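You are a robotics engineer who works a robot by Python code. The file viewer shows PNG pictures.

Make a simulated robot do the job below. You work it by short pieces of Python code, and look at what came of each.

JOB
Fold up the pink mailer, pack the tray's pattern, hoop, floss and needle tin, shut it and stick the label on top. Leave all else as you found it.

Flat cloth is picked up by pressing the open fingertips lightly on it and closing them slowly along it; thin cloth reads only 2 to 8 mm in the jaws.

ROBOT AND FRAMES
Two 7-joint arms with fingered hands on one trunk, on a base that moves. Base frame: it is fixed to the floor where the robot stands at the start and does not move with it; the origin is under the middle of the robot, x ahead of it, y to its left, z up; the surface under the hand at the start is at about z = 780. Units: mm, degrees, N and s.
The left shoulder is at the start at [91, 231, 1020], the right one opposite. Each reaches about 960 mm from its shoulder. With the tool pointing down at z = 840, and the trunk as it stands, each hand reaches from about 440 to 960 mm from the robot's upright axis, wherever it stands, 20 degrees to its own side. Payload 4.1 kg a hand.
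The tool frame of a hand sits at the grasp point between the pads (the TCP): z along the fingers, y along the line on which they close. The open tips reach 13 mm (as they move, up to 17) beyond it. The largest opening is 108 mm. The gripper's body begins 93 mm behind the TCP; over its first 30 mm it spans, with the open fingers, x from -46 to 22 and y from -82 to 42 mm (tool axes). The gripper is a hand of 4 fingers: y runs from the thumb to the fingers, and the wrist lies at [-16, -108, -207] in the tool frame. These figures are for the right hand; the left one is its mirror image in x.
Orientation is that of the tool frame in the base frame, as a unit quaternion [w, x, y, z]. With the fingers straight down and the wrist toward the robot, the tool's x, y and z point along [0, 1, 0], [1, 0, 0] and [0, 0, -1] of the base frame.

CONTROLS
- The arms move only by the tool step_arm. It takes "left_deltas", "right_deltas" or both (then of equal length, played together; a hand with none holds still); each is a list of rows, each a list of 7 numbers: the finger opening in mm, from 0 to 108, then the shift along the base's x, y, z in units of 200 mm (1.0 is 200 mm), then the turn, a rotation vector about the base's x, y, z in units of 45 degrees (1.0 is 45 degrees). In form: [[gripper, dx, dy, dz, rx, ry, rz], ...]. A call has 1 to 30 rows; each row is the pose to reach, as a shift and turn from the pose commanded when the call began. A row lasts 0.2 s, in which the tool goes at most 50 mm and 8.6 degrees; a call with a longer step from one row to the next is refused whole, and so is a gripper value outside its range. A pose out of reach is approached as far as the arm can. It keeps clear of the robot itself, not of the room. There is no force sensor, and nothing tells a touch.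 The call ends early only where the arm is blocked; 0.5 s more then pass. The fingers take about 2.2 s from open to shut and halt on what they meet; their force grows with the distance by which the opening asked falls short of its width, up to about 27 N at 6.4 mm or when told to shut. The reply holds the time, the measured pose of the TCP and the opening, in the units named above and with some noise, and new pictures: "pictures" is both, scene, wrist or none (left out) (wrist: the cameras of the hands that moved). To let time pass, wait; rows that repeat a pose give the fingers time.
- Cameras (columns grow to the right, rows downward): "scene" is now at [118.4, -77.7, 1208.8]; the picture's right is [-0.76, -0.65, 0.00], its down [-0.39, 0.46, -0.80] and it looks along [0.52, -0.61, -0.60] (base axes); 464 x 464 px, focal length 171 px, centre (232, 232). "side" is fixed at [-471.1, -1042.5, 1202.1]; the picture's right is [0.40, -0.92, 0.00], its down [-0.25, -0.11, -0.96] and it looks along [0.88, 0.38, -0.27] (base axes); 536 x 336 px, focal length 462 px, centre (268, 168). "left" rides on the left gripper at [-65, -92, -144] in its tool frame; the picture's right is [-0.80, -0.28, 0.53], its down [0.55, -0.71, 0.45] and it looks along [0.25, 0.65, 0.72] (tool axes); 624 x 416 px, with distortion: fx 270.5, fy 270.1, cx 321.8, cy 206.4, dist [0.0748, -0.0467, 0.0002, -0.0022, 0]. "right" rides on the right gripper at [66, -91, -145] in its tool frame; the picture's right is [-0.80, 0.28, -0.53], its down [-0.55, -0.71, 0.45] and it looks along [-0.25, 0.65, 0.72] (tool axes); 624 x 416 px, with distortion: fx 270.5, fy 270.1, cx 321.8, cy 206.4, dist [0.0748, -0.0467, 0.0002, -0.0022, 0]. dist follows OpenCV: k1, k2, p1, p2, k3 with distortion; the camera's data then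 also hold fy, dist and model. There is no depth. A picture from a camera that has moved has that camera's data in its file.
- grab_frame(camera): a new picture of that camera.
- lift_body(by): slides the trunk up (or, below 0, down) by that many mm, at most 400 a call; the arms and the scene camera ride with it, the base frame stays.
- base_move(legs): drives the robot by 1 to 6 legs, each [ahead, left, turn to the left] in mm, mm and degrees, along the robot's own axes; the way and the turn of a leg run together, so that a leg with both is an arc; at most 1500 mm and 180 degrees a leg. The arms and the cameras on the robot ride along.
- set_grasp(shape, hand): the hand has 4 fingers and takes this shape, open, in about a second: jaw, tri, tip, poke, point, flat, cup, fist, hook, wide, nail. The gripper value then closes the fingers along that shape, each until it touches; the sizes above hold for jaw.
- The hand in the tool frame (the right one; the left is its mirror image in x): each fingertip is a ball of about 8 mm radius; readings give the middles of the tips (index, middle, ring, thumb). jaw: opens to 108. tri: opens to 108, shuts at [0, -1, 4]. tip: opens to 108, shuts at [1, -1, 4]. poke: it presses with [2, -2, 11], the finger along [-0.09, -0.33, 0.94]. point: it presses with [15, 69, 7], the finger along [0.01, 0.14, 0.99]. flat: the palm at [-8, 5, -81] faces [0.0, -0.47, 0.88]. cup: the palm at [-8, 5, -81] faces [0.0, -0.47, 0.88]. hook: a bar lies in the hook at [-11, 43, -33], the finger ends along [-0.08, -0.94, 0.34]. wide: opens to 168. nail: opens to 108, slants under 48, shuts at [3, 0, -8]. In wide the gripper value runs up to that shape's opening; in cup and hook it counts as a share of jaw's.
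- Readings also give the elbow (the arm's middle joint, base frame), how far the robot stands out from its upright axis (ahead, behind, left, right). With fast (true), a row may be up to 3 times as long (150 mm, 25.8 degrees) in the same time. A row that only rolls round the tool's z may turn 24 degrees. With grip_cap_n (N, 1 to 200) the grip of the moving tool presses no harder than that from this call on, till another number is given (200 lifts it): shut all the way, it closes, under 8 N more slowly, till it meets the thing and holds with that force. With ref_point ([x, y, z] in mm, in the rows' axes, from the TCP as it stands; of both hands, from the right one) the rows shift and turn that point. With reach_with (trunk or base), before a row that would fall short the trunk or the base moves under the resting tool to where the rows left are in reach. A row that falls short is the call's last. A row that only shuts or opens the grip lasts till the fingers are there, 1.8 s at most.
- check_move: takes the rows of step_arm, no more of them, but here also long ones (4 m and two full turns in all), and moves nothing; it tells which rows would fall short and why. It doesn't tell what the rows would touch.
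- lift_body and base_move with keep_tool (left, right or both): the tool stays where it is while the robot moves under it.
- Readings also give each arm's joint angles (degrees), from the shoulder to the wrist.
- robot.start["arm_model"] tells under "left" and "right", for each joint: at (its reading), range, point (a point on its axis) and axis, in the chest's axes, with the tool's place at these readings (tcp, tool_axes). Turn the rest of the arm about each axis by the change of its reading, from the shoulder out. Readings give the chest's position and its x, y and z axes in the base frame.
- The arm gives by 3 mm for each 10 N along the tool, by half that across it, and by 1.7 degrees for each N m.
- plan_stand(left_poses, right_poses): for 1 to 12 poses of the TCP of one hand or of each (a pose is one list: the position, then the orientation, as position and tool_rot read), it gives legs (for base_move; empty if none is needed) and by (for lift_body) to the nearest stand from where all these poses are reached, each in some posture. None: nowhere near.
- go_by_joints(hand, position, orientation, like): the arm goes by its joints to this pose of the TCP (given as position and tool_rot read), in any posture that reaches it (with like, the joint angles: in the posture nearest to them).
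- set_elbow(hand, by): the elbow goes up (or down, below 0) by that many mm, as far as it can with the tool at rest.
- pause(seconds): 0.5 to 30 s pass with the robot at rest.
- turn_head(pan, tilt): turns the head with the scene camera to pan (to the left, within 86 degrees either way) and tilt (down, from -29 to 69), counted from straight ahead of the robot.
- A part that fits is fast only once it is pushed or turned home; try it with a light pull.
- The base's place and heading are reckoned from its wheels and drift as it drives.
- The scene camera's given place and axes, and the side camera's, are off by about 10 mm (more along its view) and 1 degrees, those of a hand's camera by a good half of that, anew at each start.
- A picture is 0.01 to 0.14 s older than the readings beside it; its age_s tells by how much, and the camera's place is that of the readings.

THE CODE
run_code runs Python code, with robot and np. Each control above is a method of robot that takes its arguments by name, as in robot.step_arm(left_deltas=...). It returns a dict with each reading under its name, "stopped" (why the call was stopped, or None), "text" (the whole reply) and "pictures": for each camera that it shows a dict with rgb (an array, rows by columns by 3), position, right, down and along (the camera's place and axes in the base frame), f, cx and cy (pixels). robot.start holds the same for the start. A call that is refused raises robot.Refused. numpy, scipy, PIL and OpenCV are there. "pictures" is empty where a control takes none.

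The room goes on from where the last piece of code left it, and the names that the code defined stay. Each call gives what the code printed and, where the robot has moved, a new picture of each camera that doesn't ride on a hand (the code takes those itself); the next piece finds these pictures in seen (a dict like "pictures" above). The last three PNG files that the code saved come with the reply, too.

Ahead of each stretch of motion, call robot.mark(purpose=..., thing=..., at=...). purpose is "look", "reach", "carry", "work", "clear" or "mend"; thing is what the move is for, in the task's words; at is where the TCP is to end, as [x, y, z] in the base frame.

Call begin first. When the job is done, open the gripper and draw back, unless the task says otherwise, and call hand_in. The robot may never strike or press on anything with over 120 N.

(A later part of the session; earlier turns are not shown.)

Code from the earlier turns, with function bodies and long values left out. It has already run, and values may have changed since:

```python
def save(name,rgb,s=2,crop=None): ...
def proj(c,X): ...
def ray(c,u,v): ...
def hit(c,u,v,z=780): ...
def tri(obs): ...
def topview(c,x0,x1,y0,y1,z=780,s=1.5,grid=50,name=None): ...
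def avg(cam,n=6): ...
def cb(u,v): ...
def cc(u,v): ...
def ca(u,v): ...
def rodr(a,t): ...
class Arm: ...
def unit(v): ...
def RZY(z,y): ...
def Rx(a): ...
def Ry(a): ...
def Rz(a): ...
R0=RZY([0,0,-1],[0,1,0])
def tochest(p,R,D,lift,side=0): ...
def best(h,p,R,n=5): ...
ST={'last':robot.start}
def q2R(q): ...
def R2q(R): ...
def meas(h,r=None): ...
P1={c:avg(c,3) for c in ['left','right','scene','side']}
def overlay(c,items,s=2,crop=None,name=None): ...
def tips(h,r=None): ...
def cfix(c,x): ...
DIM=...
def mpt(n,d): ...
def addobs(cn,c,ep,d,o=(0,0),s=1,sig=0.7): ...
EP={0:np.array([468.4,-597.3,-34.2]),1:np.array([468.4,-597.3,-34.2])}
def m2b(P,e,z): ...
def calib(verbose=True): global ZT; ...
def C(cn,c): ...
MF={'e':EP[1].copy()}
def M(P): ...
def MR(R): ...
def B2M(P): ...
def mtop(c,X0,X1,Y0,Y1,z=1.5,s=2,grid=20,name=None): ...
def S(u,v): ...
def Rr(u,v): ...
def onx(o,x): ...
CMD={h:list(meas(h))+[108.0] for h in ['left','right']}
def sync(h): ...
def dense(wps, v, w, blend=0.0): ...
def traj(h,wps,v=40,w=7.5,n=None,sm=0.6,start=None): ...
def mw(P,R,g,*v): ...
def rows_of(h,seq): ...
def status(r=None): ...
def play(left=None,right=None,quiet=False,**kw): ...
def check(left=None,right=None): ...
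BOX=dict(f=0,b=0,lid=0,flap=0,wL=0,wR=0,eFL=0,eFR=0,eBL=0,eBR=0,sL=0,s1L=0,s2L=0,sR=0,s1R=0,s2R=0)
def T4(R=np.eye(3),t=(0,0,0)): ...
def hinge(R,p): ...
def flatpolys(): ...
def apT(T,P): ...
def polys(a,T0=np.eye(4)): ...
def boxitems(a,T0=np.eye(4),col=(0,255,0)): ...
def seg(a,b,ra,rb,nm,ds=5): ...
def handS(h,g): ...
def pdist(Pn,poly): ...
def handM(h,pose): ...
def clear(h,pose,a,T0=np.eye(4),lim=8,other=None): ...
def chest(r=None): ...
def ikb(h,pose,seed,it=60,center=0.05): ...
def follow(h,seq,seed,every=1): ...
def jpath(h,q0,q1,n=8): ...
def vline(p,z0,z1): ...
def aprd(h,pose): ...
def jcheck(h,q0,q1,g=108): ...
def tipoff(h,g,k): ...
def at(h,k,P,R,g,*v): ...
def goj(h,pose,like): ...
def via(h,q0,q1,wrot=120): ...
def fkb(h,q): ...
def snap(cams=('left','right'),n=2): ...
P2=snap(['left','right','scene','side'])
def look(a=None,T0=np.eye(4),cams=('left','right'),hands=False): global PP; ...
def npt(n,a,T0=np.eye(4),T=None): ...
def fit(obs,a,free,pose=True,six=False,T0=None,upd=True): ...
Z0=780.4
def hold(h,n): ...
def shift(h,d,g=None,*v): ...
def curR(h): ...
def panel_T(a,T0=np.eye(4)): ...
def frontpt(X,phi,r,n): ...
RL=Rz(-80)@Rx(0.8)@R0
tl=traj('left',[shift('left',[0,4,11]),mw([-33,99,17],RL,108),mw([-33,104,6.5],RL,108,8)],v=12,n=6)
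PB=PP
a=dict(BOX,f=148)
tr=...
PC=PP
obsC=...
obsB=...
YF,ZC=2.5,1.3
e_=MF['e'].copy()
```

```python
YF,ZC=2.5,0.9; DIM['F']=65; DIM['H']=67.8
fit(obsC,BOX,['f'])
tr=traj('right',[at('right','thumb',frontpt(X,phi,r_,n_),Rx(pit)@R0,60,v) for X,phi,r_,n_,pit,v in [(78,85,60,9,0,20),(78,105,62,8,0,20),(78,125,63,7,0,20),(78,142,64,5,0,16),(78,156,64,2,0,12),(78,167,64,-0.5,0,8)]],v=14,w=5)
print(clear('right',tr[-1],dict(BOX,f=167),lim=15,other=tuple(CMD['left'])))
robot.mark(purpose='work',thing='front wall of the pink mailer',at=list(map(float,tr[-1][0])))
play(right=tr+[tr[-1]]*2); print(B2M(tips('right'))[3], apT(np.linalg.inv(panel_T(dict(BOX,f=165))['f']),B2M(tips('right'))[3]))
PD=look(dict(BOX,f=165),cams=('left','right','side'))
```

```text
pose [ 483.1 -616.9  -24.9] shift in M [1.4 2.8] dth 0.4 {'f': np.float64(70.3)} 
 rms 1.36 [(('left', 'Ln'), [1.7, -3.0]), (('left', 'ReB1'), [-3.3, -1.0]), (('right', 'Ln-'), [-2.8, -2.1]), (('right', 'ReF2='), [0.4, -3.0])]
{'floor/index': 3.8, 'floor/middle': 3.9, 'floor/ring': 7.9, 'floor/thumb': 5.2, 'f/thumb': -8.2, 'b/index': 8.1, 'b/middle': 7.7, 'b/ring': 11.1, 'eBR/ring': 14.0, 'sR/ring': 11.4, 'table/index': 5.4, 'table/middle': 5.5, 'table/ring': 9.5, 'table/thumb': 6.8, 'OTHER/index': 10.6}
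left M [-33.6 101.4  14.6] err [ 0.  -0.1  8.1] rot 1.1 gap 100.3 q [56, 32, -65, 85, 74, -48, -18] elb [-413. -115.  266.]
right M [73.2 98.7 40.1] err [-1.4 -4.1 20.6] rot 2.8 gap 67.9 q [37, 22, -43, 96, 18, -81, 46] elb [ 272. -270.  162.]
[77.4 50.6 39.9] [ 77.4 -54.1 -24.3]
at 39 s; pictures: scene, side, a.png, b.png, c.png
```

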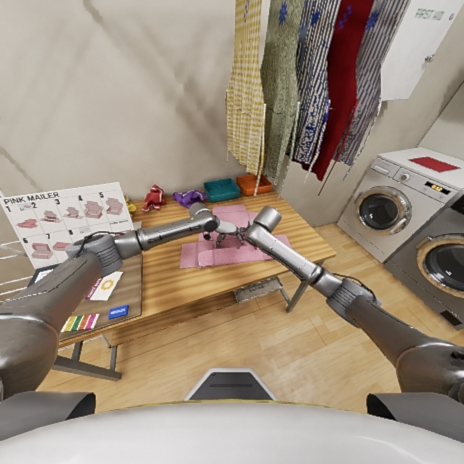

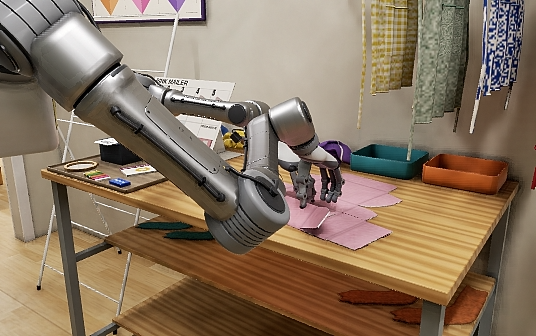

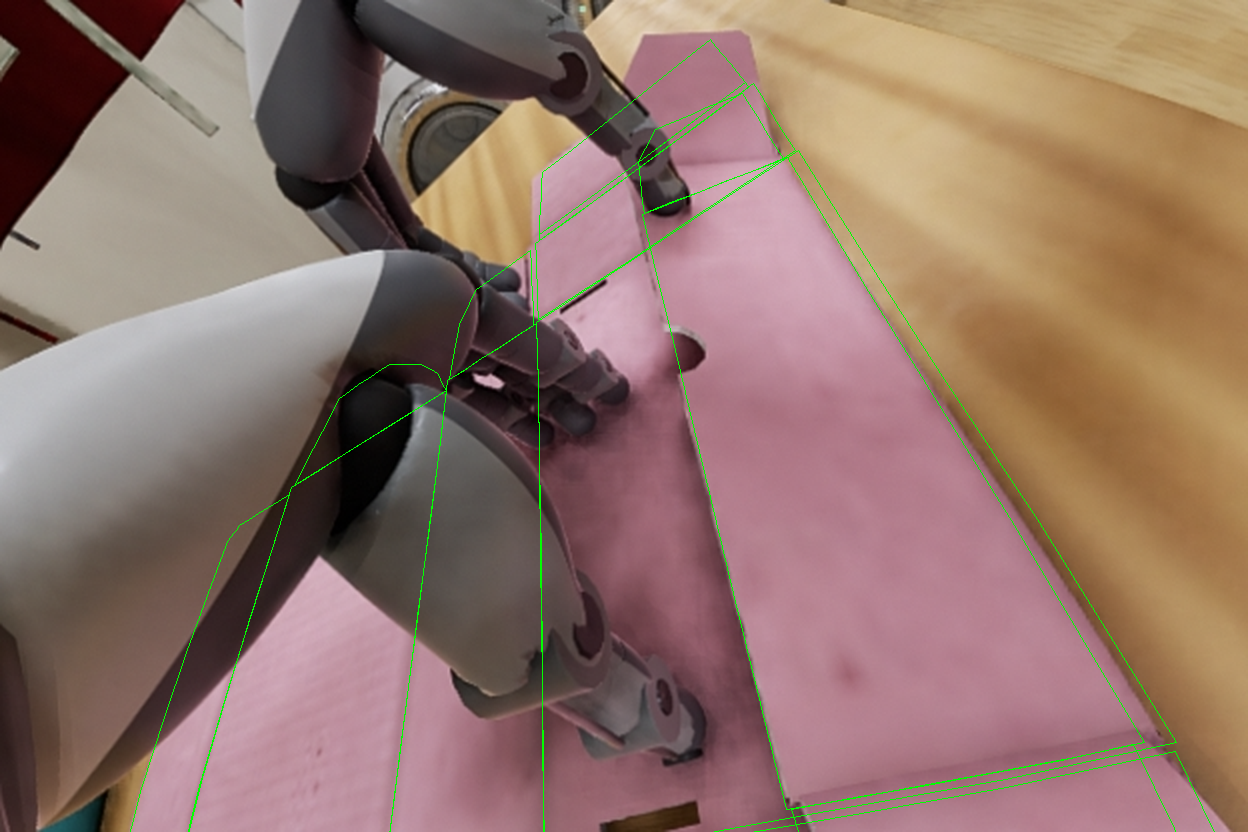

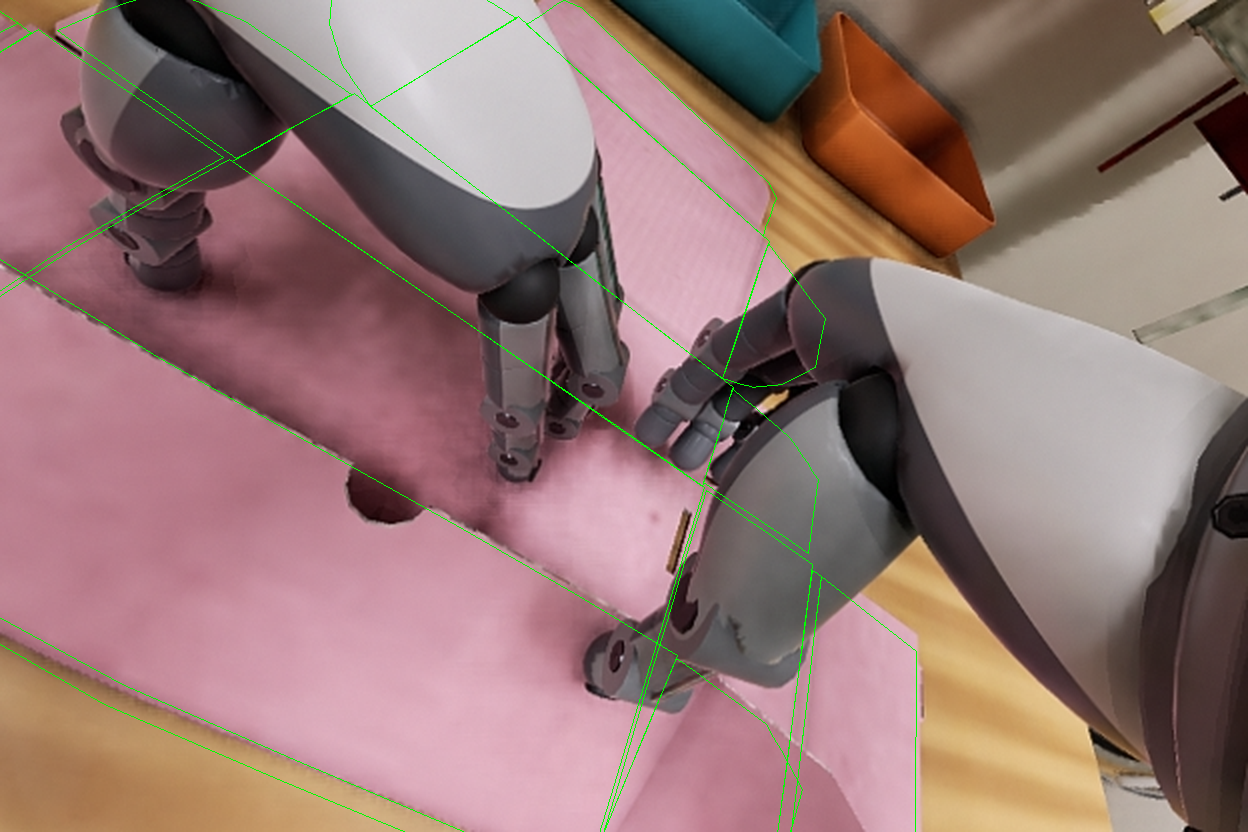

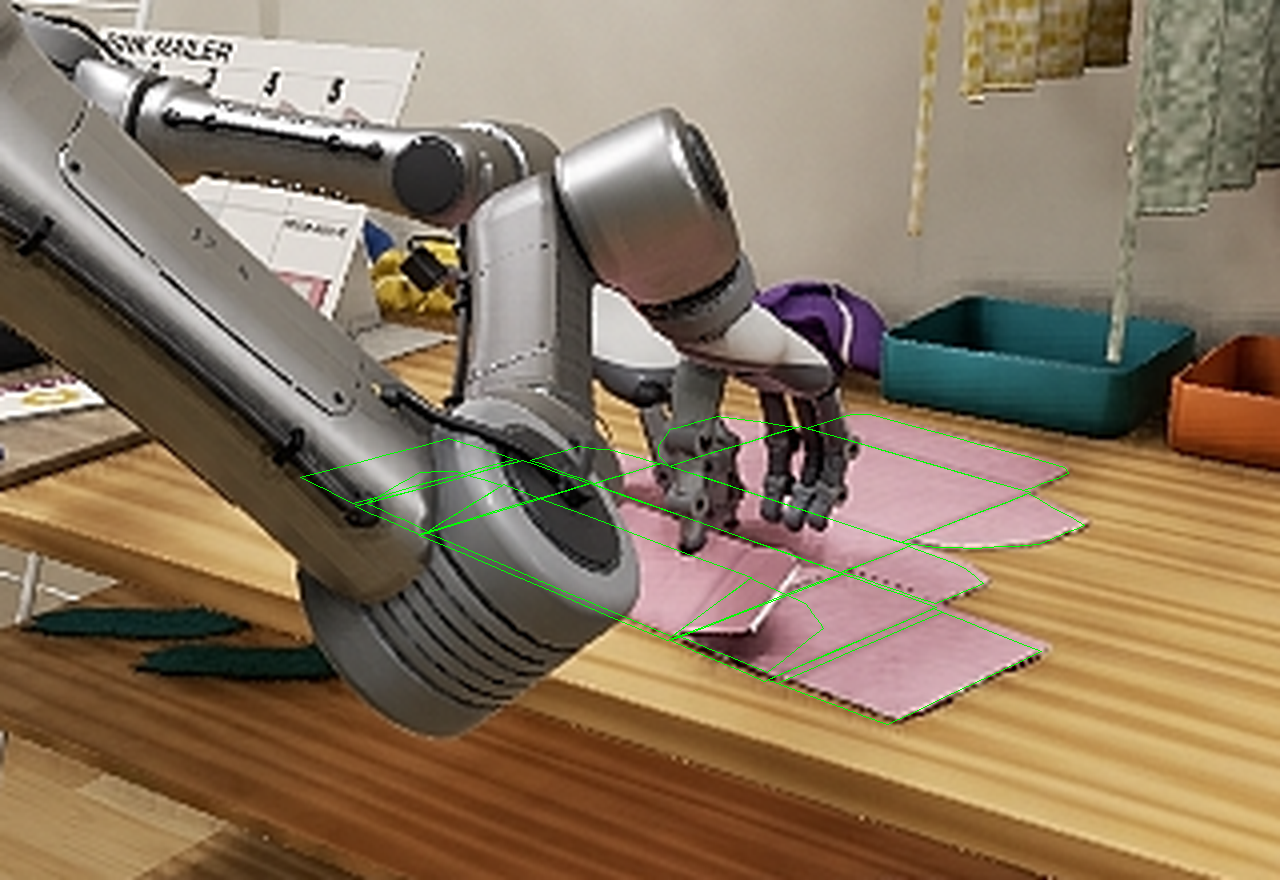

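```python
tr=traj('right',[at('right','thumb',frontpt(X,phi,r_,n_),Rx(pit)@R0,60) for X,phi,r_,n_,pit in [(78,142,61,8,0),(78,120,58,10,0),(78,95,55,11,0),(78,70,52,15,0)]],v=18,w=5)
play(right=tr); print(B2M(tips('right'))[3])
PE=look(dict(BOX,f=75),cams=('left','right','side'))
```

```text
left M [-32.5 103.7  13.9] err [1.2 2.1 7.4] rot 1.0 gap 101.1 q [56, 32, -65, 86, 74, -48, -17] elb [-418. -117.  270.]
right M [74.8  9.6 51.3] err [0.3 1.  2. ] rot 0.1 gap 59.5 q [26, 26, -44, 117, 10, -89, 51] elb [ 303. -338.  129.]
[ 78.7 -28.4  48.6]
at 44 s; pictures: scene, side, a.png, b.png, c.png
```

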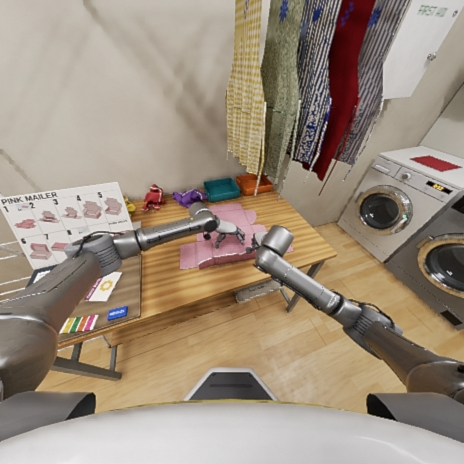

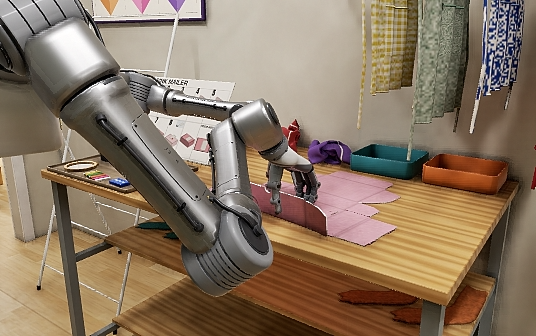

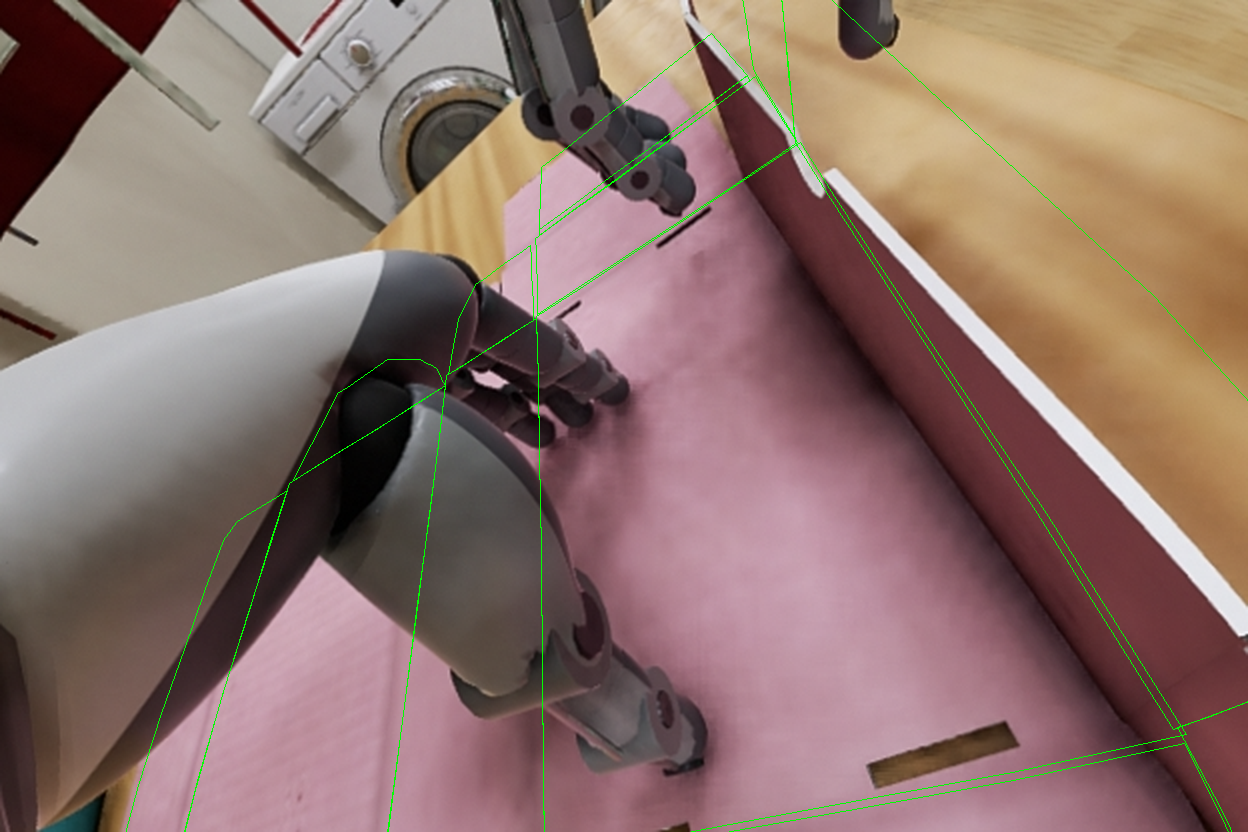

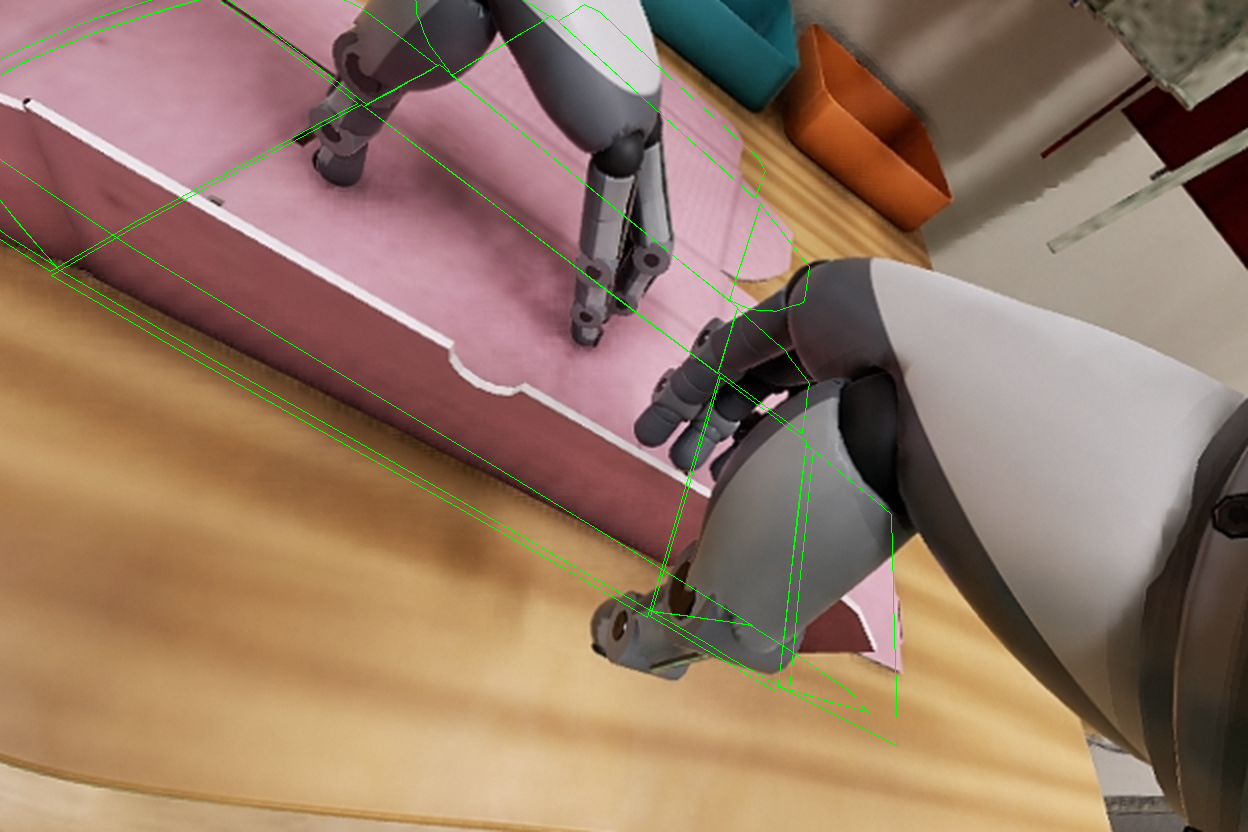

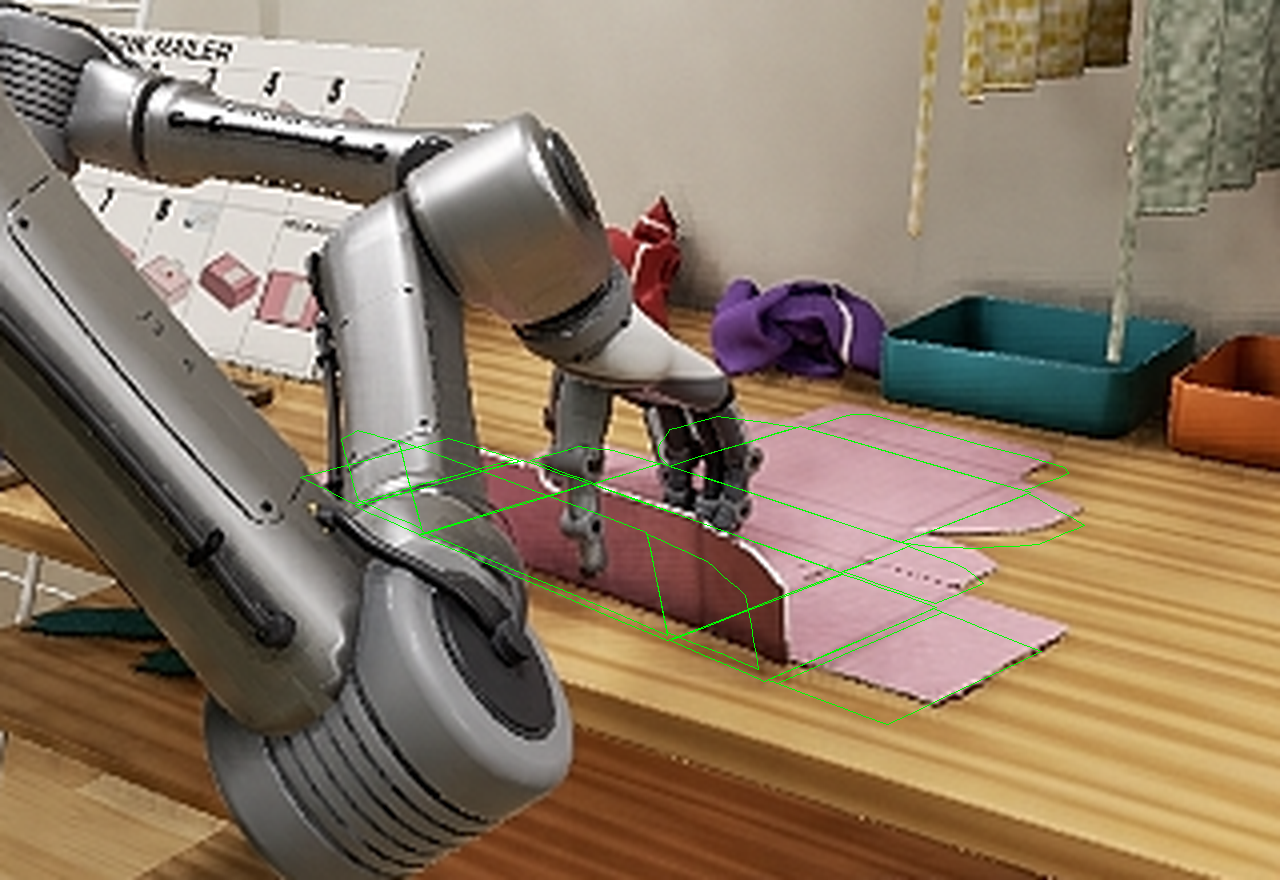

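```python
obsD=[('left',PD['left'],{'Ls3':(697,811),'LeF4-':(791,803),'Ln-':(682,372),'Rn-':(668,327),'Rs3':(606,281),'Rs4':(561,309),'ReF2-':(643,36),'ReF1-':(745,32)},(0,0),2),
     ('right',PD['right'],{'Rs3':(671,571),'Rs4':(687,511),'Ln-':(352,464),'Rn-':(425,508),'LeB1':(55,33),'RiB':(917,636),'ReF3-':(832,773)},(0,0),2)]
fit(obsD,dict(BOX,f=148,eFR=-25),['f','eFR'],upd=False)
obsE=[('left',PE['left'],{'Ls1':(1012,735),'Ls2':(872,776),'Ln-':(836,169),'Ln':(824,174),'Rn-':(797,133),'Rs1':(710,209),'Rs2':(657,246),'Rs3':(580,303),'RiB':(505,204),'RiF':(667,77),'ReB1':(500,284),'LeF4':(1243,637)},(0,0),2),
     ('right',PE['right'],{'Ls2':(219,200),'LeF4=':(29,103),'Ln=':(452,345),'Rn=':(524,388),'RiF':(901,672),'ReF2=':(874,650),'ReF3=':(853,607),'Rw2':(793,233),'Rw1':(786,271)},(0,0),2)]
BOX['f']=88; fit(obsE,BOX,['f','eFR'])
overlay(C('left',PE['left']),boxitems(BOX),2,None,'a.png'); overlay(C('right',PE['right']),boxitems(BOX),2,None,'b.png'); status()
print('table edge',B2M(m2b([184,-11,0],EP[1],Z0)),B2M(m2b([-200,-164,0],EP[1],Z0)),'straps',B2M([650,-799,985]),B2M([625,-927,920]),'robot',B2M([17,-289,0]))
print('card',B2M(m2b([-478,105,0],EP[1],Z0)),B2M(m2b([-545,285,0],EP[1],Z0)),'tray',B2M(m2b([-445,55,0],EP[1],Z0)),B2M(m2b([-340,-205,0],EP[1],Z0)))
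```

```text
pose [ 484.8 -619.4  -23.9] shift in M [1.6 2.6] dth 1.0 {'f': np.float64(145.9), 'eFR': np.float64(-24.2)} 
 rms 1.09 [(('left', 'Ln-'), [-1.5, 2.9]), (('right', 'LeB1'), [-0.8, -2.8])]
pose [ 494.7 -626.1  -20.2] shift in M [ 3.4 14.4] dth 4.7 {'f': np.float64(83.5), 'eFR': np.float64(-10.7)} 
 rms 2.12 [(('left', 'Rn-'), [-2.6, -4.7]), (('left', 'RiF'), [-3.4, -3.3]), (('left', 'ReB1'), [-2.5, -2.7]), (('right', 'Ls2'), [-3.4, -2.3]), (('right', 'LeF4='), [-4.3, -3.9]), (('right', 'Ln='), [-3.9, -2.7]), (('right', 'Rn='), [-2.6, -2.7]), (('right', 'ReF3='), [2.8, 1.7])]
left M [-28.6  91.9  13.9] err [1.4 2.  7.4] rot 1.0 gap 101.1 q [56, 32, -65, 86, 74, -48, -17] elb [-431.  -96.  270.]
right M [ 70.8 -10.6  51.3] err [0.4 1.  2. ] rot 0.1 gap 59.5 q [26, 26, -44, 117, 10, -89, 51] elb [ 270. -376.  129.]
table edge [157.3 -89.7   0. ] [-251.6 -150.     0. ] straps [108.7 205.5 204.6] [237.4 226.2 139.6] robot [-151.3 -564.7 -780.4]
card [-460.1  175.9    0. ] [-483.7  366.5    0. ] tray [-439.5  119.6    0. ] [-397.3 -157.6    0. ]
at 44 s; pictures: a.png, b.png
```

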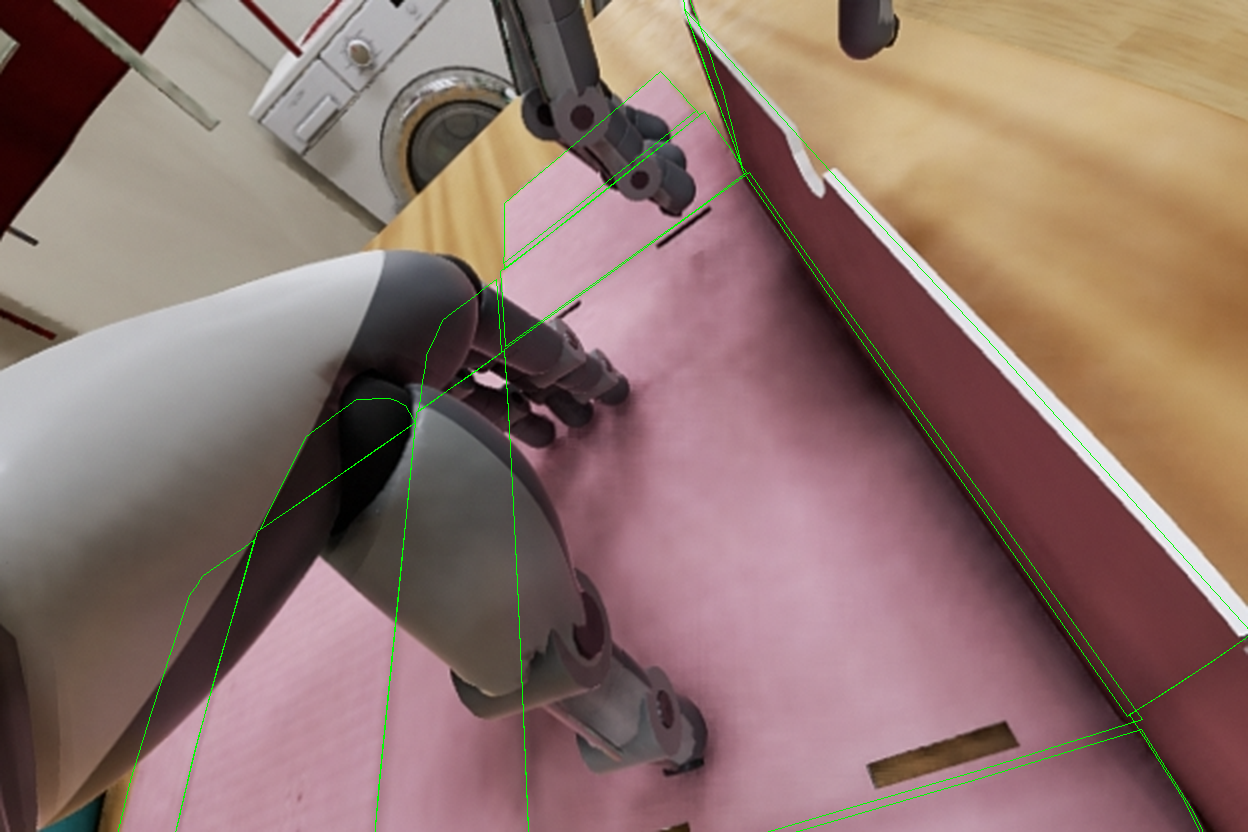

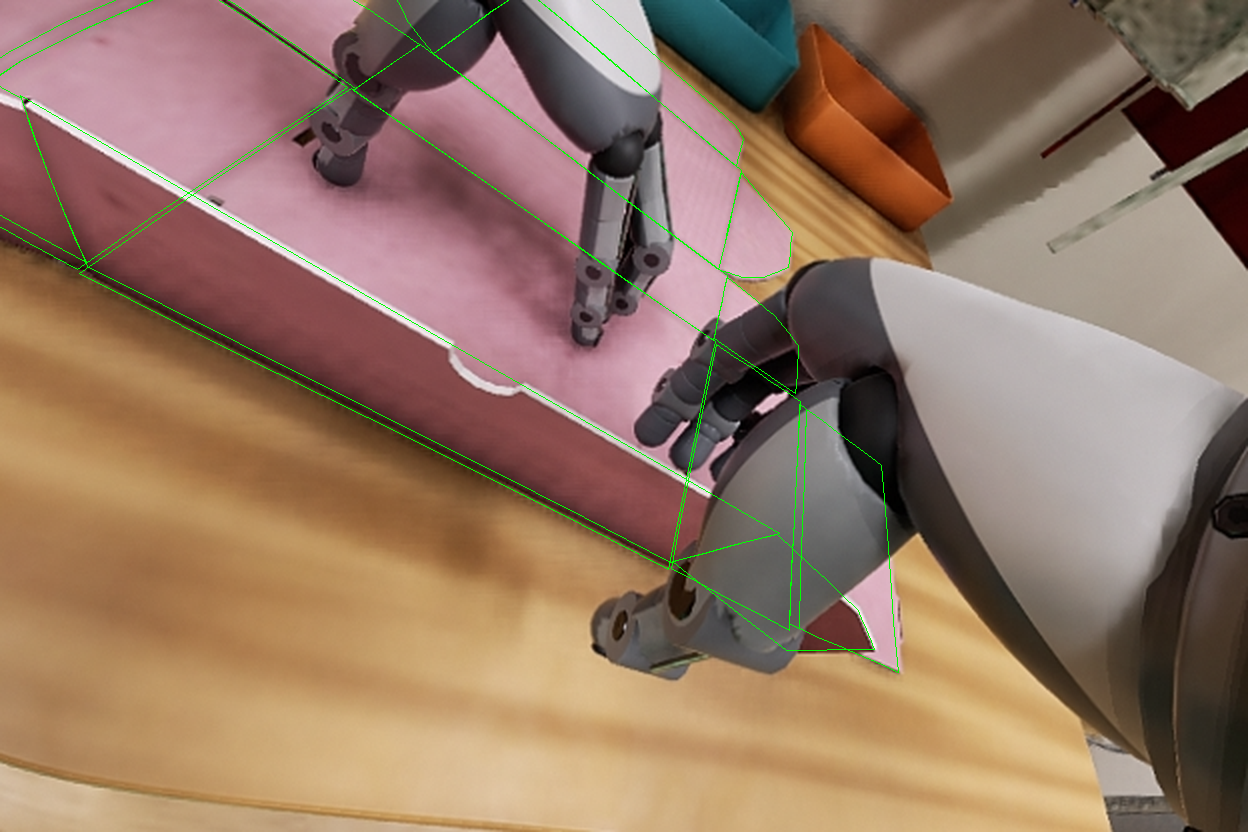

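```python
def Rstick(h,el,az,roll=10):
    """tool frame whose open thumb points inward from its own side; el = elevation of the thumb's shaft, az>0: shaft comes from behind"""
    s=-1 if h=='left' else 1
    d=np.array([s*np.cos(np.radians(el))*np.cos(np.radians(az)),np.cos(np.radians(el))*np.sin(np.radians(az)),np.sin(np.radians(el))])
    yh=unit(np.cross(d,[0,0,1.]))*(-s); up=np.cross(d,yh); up*=np.sign(up[2])
    y0=yh*np.cos(np.radians(roll))+up*np.sin(np.radians(roll))
    z=-0.982*d+0.19*y0; y=0.19*d+0.982*y0
    return RZY(z,y)
def backpt(X,phi,r,n,lid=0):
    a=np.radians(phi); y0=DIM['D']-YF; r0=min(r,70.8); b=np.radians(phi+(lid if r>70.8 else 0)); r1=r-r0
    return [X,y0+r0*np.cos(a)+r1*np.cos(b)+n*np.sin(b),ZC+r0*np.sin(a)+r1*np.sin(b)-n*np.cos(b)]
SH=np.array([-45,-30,0.])
E_old=MF['e'].copy(); E_new=np.r_[M(SH)[:2],E_old[2]]; MF['e']=E_new
Lentry=at('left','thumb',[-135,283,12],Rstick('left',29,-14,8),108)
Lpre2=at('left','thumb',[-205,268,42],Rstick('left',33,-14,8),108)
tilt=T4(Rx(12.4)); at_=dict(BOX,f=71,b=-5)
q=ST['last']['left_joint angles']
for w in [Lpre2,Lentry]:
    q,e,Ps=ikb('left',w,q); print(q.round(),round(e,1),'elbow',Ps[3],'wrist',Ps[5],clear('left',w,at_,tilt,lim=12))
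Rpin=at('right','thumb',[-5,-14,11],R0,72)
BK=[(18,5,-130,128,16,28,-12),(28,9,-118,110,13,26,-5),(42,9,-106,88,11,24,4),(58,5,-100,74,10,24,12),(75,2,-97,63,9,25,15),(92,0,-95,62,8.5,28,12),(106,0,-95,62,8,32,6),(118,0,-95,62,8,35,0)]
for phi,lid,X,r_,n_,el,az in BK:
    w=at('left','thumb',backpt(X,phi,r_,n_,lid),Rstick('left',el,az,6),108); q,e,Ps=ikb('left',w,q,25); a=dict(BOX,b=phi,lid=lid)
    print(phi,q.round(),round(e,1),'wrist',Ps[5].round(),clear('left',w,a,lim=6,other=Rpin),'|',{k:v for k,v in clear('right',Rpin,a,lim=10).items() if k[0] in 'blw'})
MF['e']=E_old
```

```text
[ 26.  24. -12.  75.  34. -22.  54.] 0.0 elbow [-416.3 -192.1  130.3] wrist [-355.8  143.8  131.5] {}
[ 31.  17. -15.  63.  32. -13.  54.] 0.0 elbow [-360.6 -173.9  131.8] wrist [-291.4  157.4   89. ] {'wL/thumb': 1.0, 'table/thumb': 4.0}
18 [ 30.  17. -15.  68.  32. -17.  57.] 0.0 wrist [-291.  155.  107.] {'wL/thumb': -10.6} | {}
28 [ 30.  24. -24.  73.  44. -15.  56.] 0.0 wrist [-295.  150.  117.] {'wL/thumb': -10.9} | {}
42 [ 34.  35. -40.  77.  65.  -7.  51.] 0.0 wrist [-298.  150.  118.] {'lid/thumb': 2.3, 'wL/thumb': -11.9} | {}
58 [ 50.  47. -74.  78.  76.  13.  62.] 0.0 wrist [-301.  153.  123.] {'b/thumb': 1.6, 'lid/thumb': 0.6, 'wL/thumb': -3.9, 'eBL/thumb': 5.0} | {}
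75 [ 48.  48. -73.  82.  72.  12.  63.] 0.0 wrist [-298.  140.  126.] {'b/thumb': 0.1, 'lid/thumb': 1.2, 'wL/thumb': 1.0, 'eBL/thumb': 1.7} | {}
92 [ 30.  39. -42.  89.  59. -12.  55.] 0.0 wrist [-291.  110.  140.] {'b/thumb': -0.4, 'lid/thumb': 1.8, 'wL/thumb': 1.8, 'eBL/thumb': 2.9} | {}
106 [ 21.  30. -29.  95.  37. -25.  61.] 0.0 wrist [-279.   74.  152.] {'b/thumb': -0.9, 'lid/thumb': 1.8, 'wL/thumb': 1.9, 'eBL/thumb': 3.4} | {}
118 [ 17.  23. -24.  99.  22. -33.  66.] 0.0 wrist [-266.   42.  157.] {'b/thumb': -0.9, 'lid/thumb': 2.1, 'wL/thumb': 2.5, 'eBL/thumb': 4.4} | {}
at 44 s; pictures: none, as the robot has not moved
```

```python
def wallpose(X,phi,r,g,pitch=None):
    return mw(frontpt(X,phi,r,0),Rx(90-phi if pitch is None else pitch)@R0,g)
tr=traj('right',[wallpose(40,84,46,55),wallpose(6,84,45,30)],v=25)+[wallpose(6,84,45,g) for g in (18,6,0)]
Lmid=mw([-110,130,85],Rz(-50)@Ry(-25)@R0,108)
tl=traj('left',[shift('left',[0,2,28],None,20),Lmid,(Lpre2[0]+MR(np.eye(3))@[10,-10,35],Lpre2[1],108),Lpre2],v=40,w=7.5)
print(len(tl),len(tr)); check(left=tl,right=tr)
trh=tr+[tr[-1]]*20
for i,s in enumerate(tl): print(i,B2M(s[0]).round(),clear('left',s,BOX,lim=15,other=trh[i]),round(aprd('left',s)))
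follow('left',tl,ST['last']['left_joint angles'],3)
```

```text
19 8
left 19 every row is in reach
left fingertips at the last pose, as now bent (base frame): [[920.0, -486.0, 862.0], [924.0, -476.0, 847.0], [928.0, -463.0, 833.0], [805.0, -472.0, 823.0]]
right 8 every row is in reach
right fingertips at the last pose, as now bent (base frame): [[528.0, -636.0, 826.0], [522.0, -653.0, 826.0], [517.0, -670.0, 830.0], [454.0, -622.0, 819.0]]
0 [-30.  91.  16.] {'floor/index': 3.4, 'floor/middle': 3.7, 'floor/ring': 7.7, 'floor/thumb': 3.5, 'table/index': 5.0, 'table/middle': 5.3, 'table/ring': 9.3, 'table/thumb': 5.1} 155
1 [-33.  93.  32.] {} 149
2 [-44.  99.  43.] {} 152
3 [-58. 105.  52.] {} 164
4 [-72. 112.  61.] {} 172
5 [-86. 119.  70.] {} 180
6 [-100.  126.   79.] {} 189
7 [-115.  136.   84.] {} 201
8 [-130.  150.   87.] {} 214
9 [-145.  166.   88.] {} 229
10 [-160.  182.   89.] {} 247
11 [-175.  198.   90.] {} 268
12 [-190.  213.   92.] {} 291
13 [-205.  229.   93.] {} 308
14 [-220.  245.   94.] {} 325
15 [-235.  260.   95.] {} 343
16 [-250.  275.   94.] {} 361
17 [-262.  288.   79.] {} 375
18 [-267.  293.   62.] {} 387
0 [56, 31, -64, 86, 74, -50, -17] 0.0 elbow [-425.  -93.  268.] wrist [-142.   97.  222.]
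3 [54, 35, -57, 88, 77, -53, -7] 0.0 elbow [-453.  -96.  273.] wrist [-183.  116.  250.]
6 [51, 40, -51, 88, 80, -54, 8] 0.0 elbow [-488. -108.  273.] wrist [-245.  135.  262.]
9 [43, 43, -43, 90, 74, -44, 22] 0.0 elbow [-528. -139.  249.] wrist [-316.  131.  244.]
12 [34, 42, -35, 90, 60, -33, 39] 0.0 elbow [-543. -178.  210.] wrist [-366.  116.  212.]
15 [27, 32, -22, 85, 38, -28, 56] 0.0 elbow [-507. -214.  154.] wrist [-389.  105.  180.]
18 [26, 26, -16, 75, 32, -20, 59] 0.0 elbow [-471. -220.  135.] wrist [-401.  114.  132.]
at 46 s; pictures: scene, side
```

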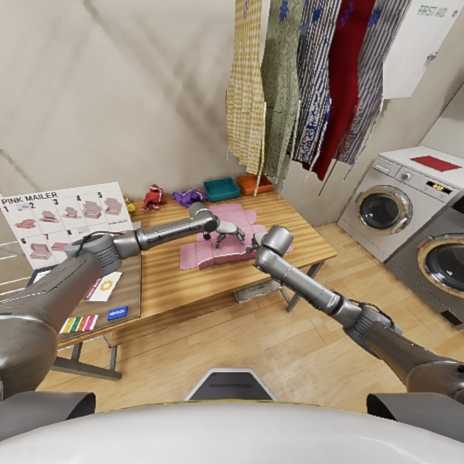

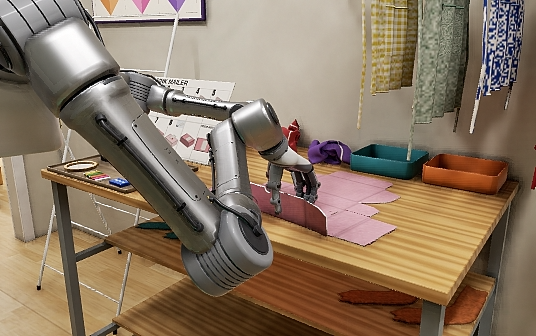

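```python
save('a.png',P1['side']['rgb'],8,(55,70,255,210)); save('b.png',P2['scene']['rgb'],8,(0,170,160,345)); save('c.png',PE['scene']['rgb'],8,(0,170,160,345))
```

```text
at 46 s; pictures: a.png, b.png, c.png
```

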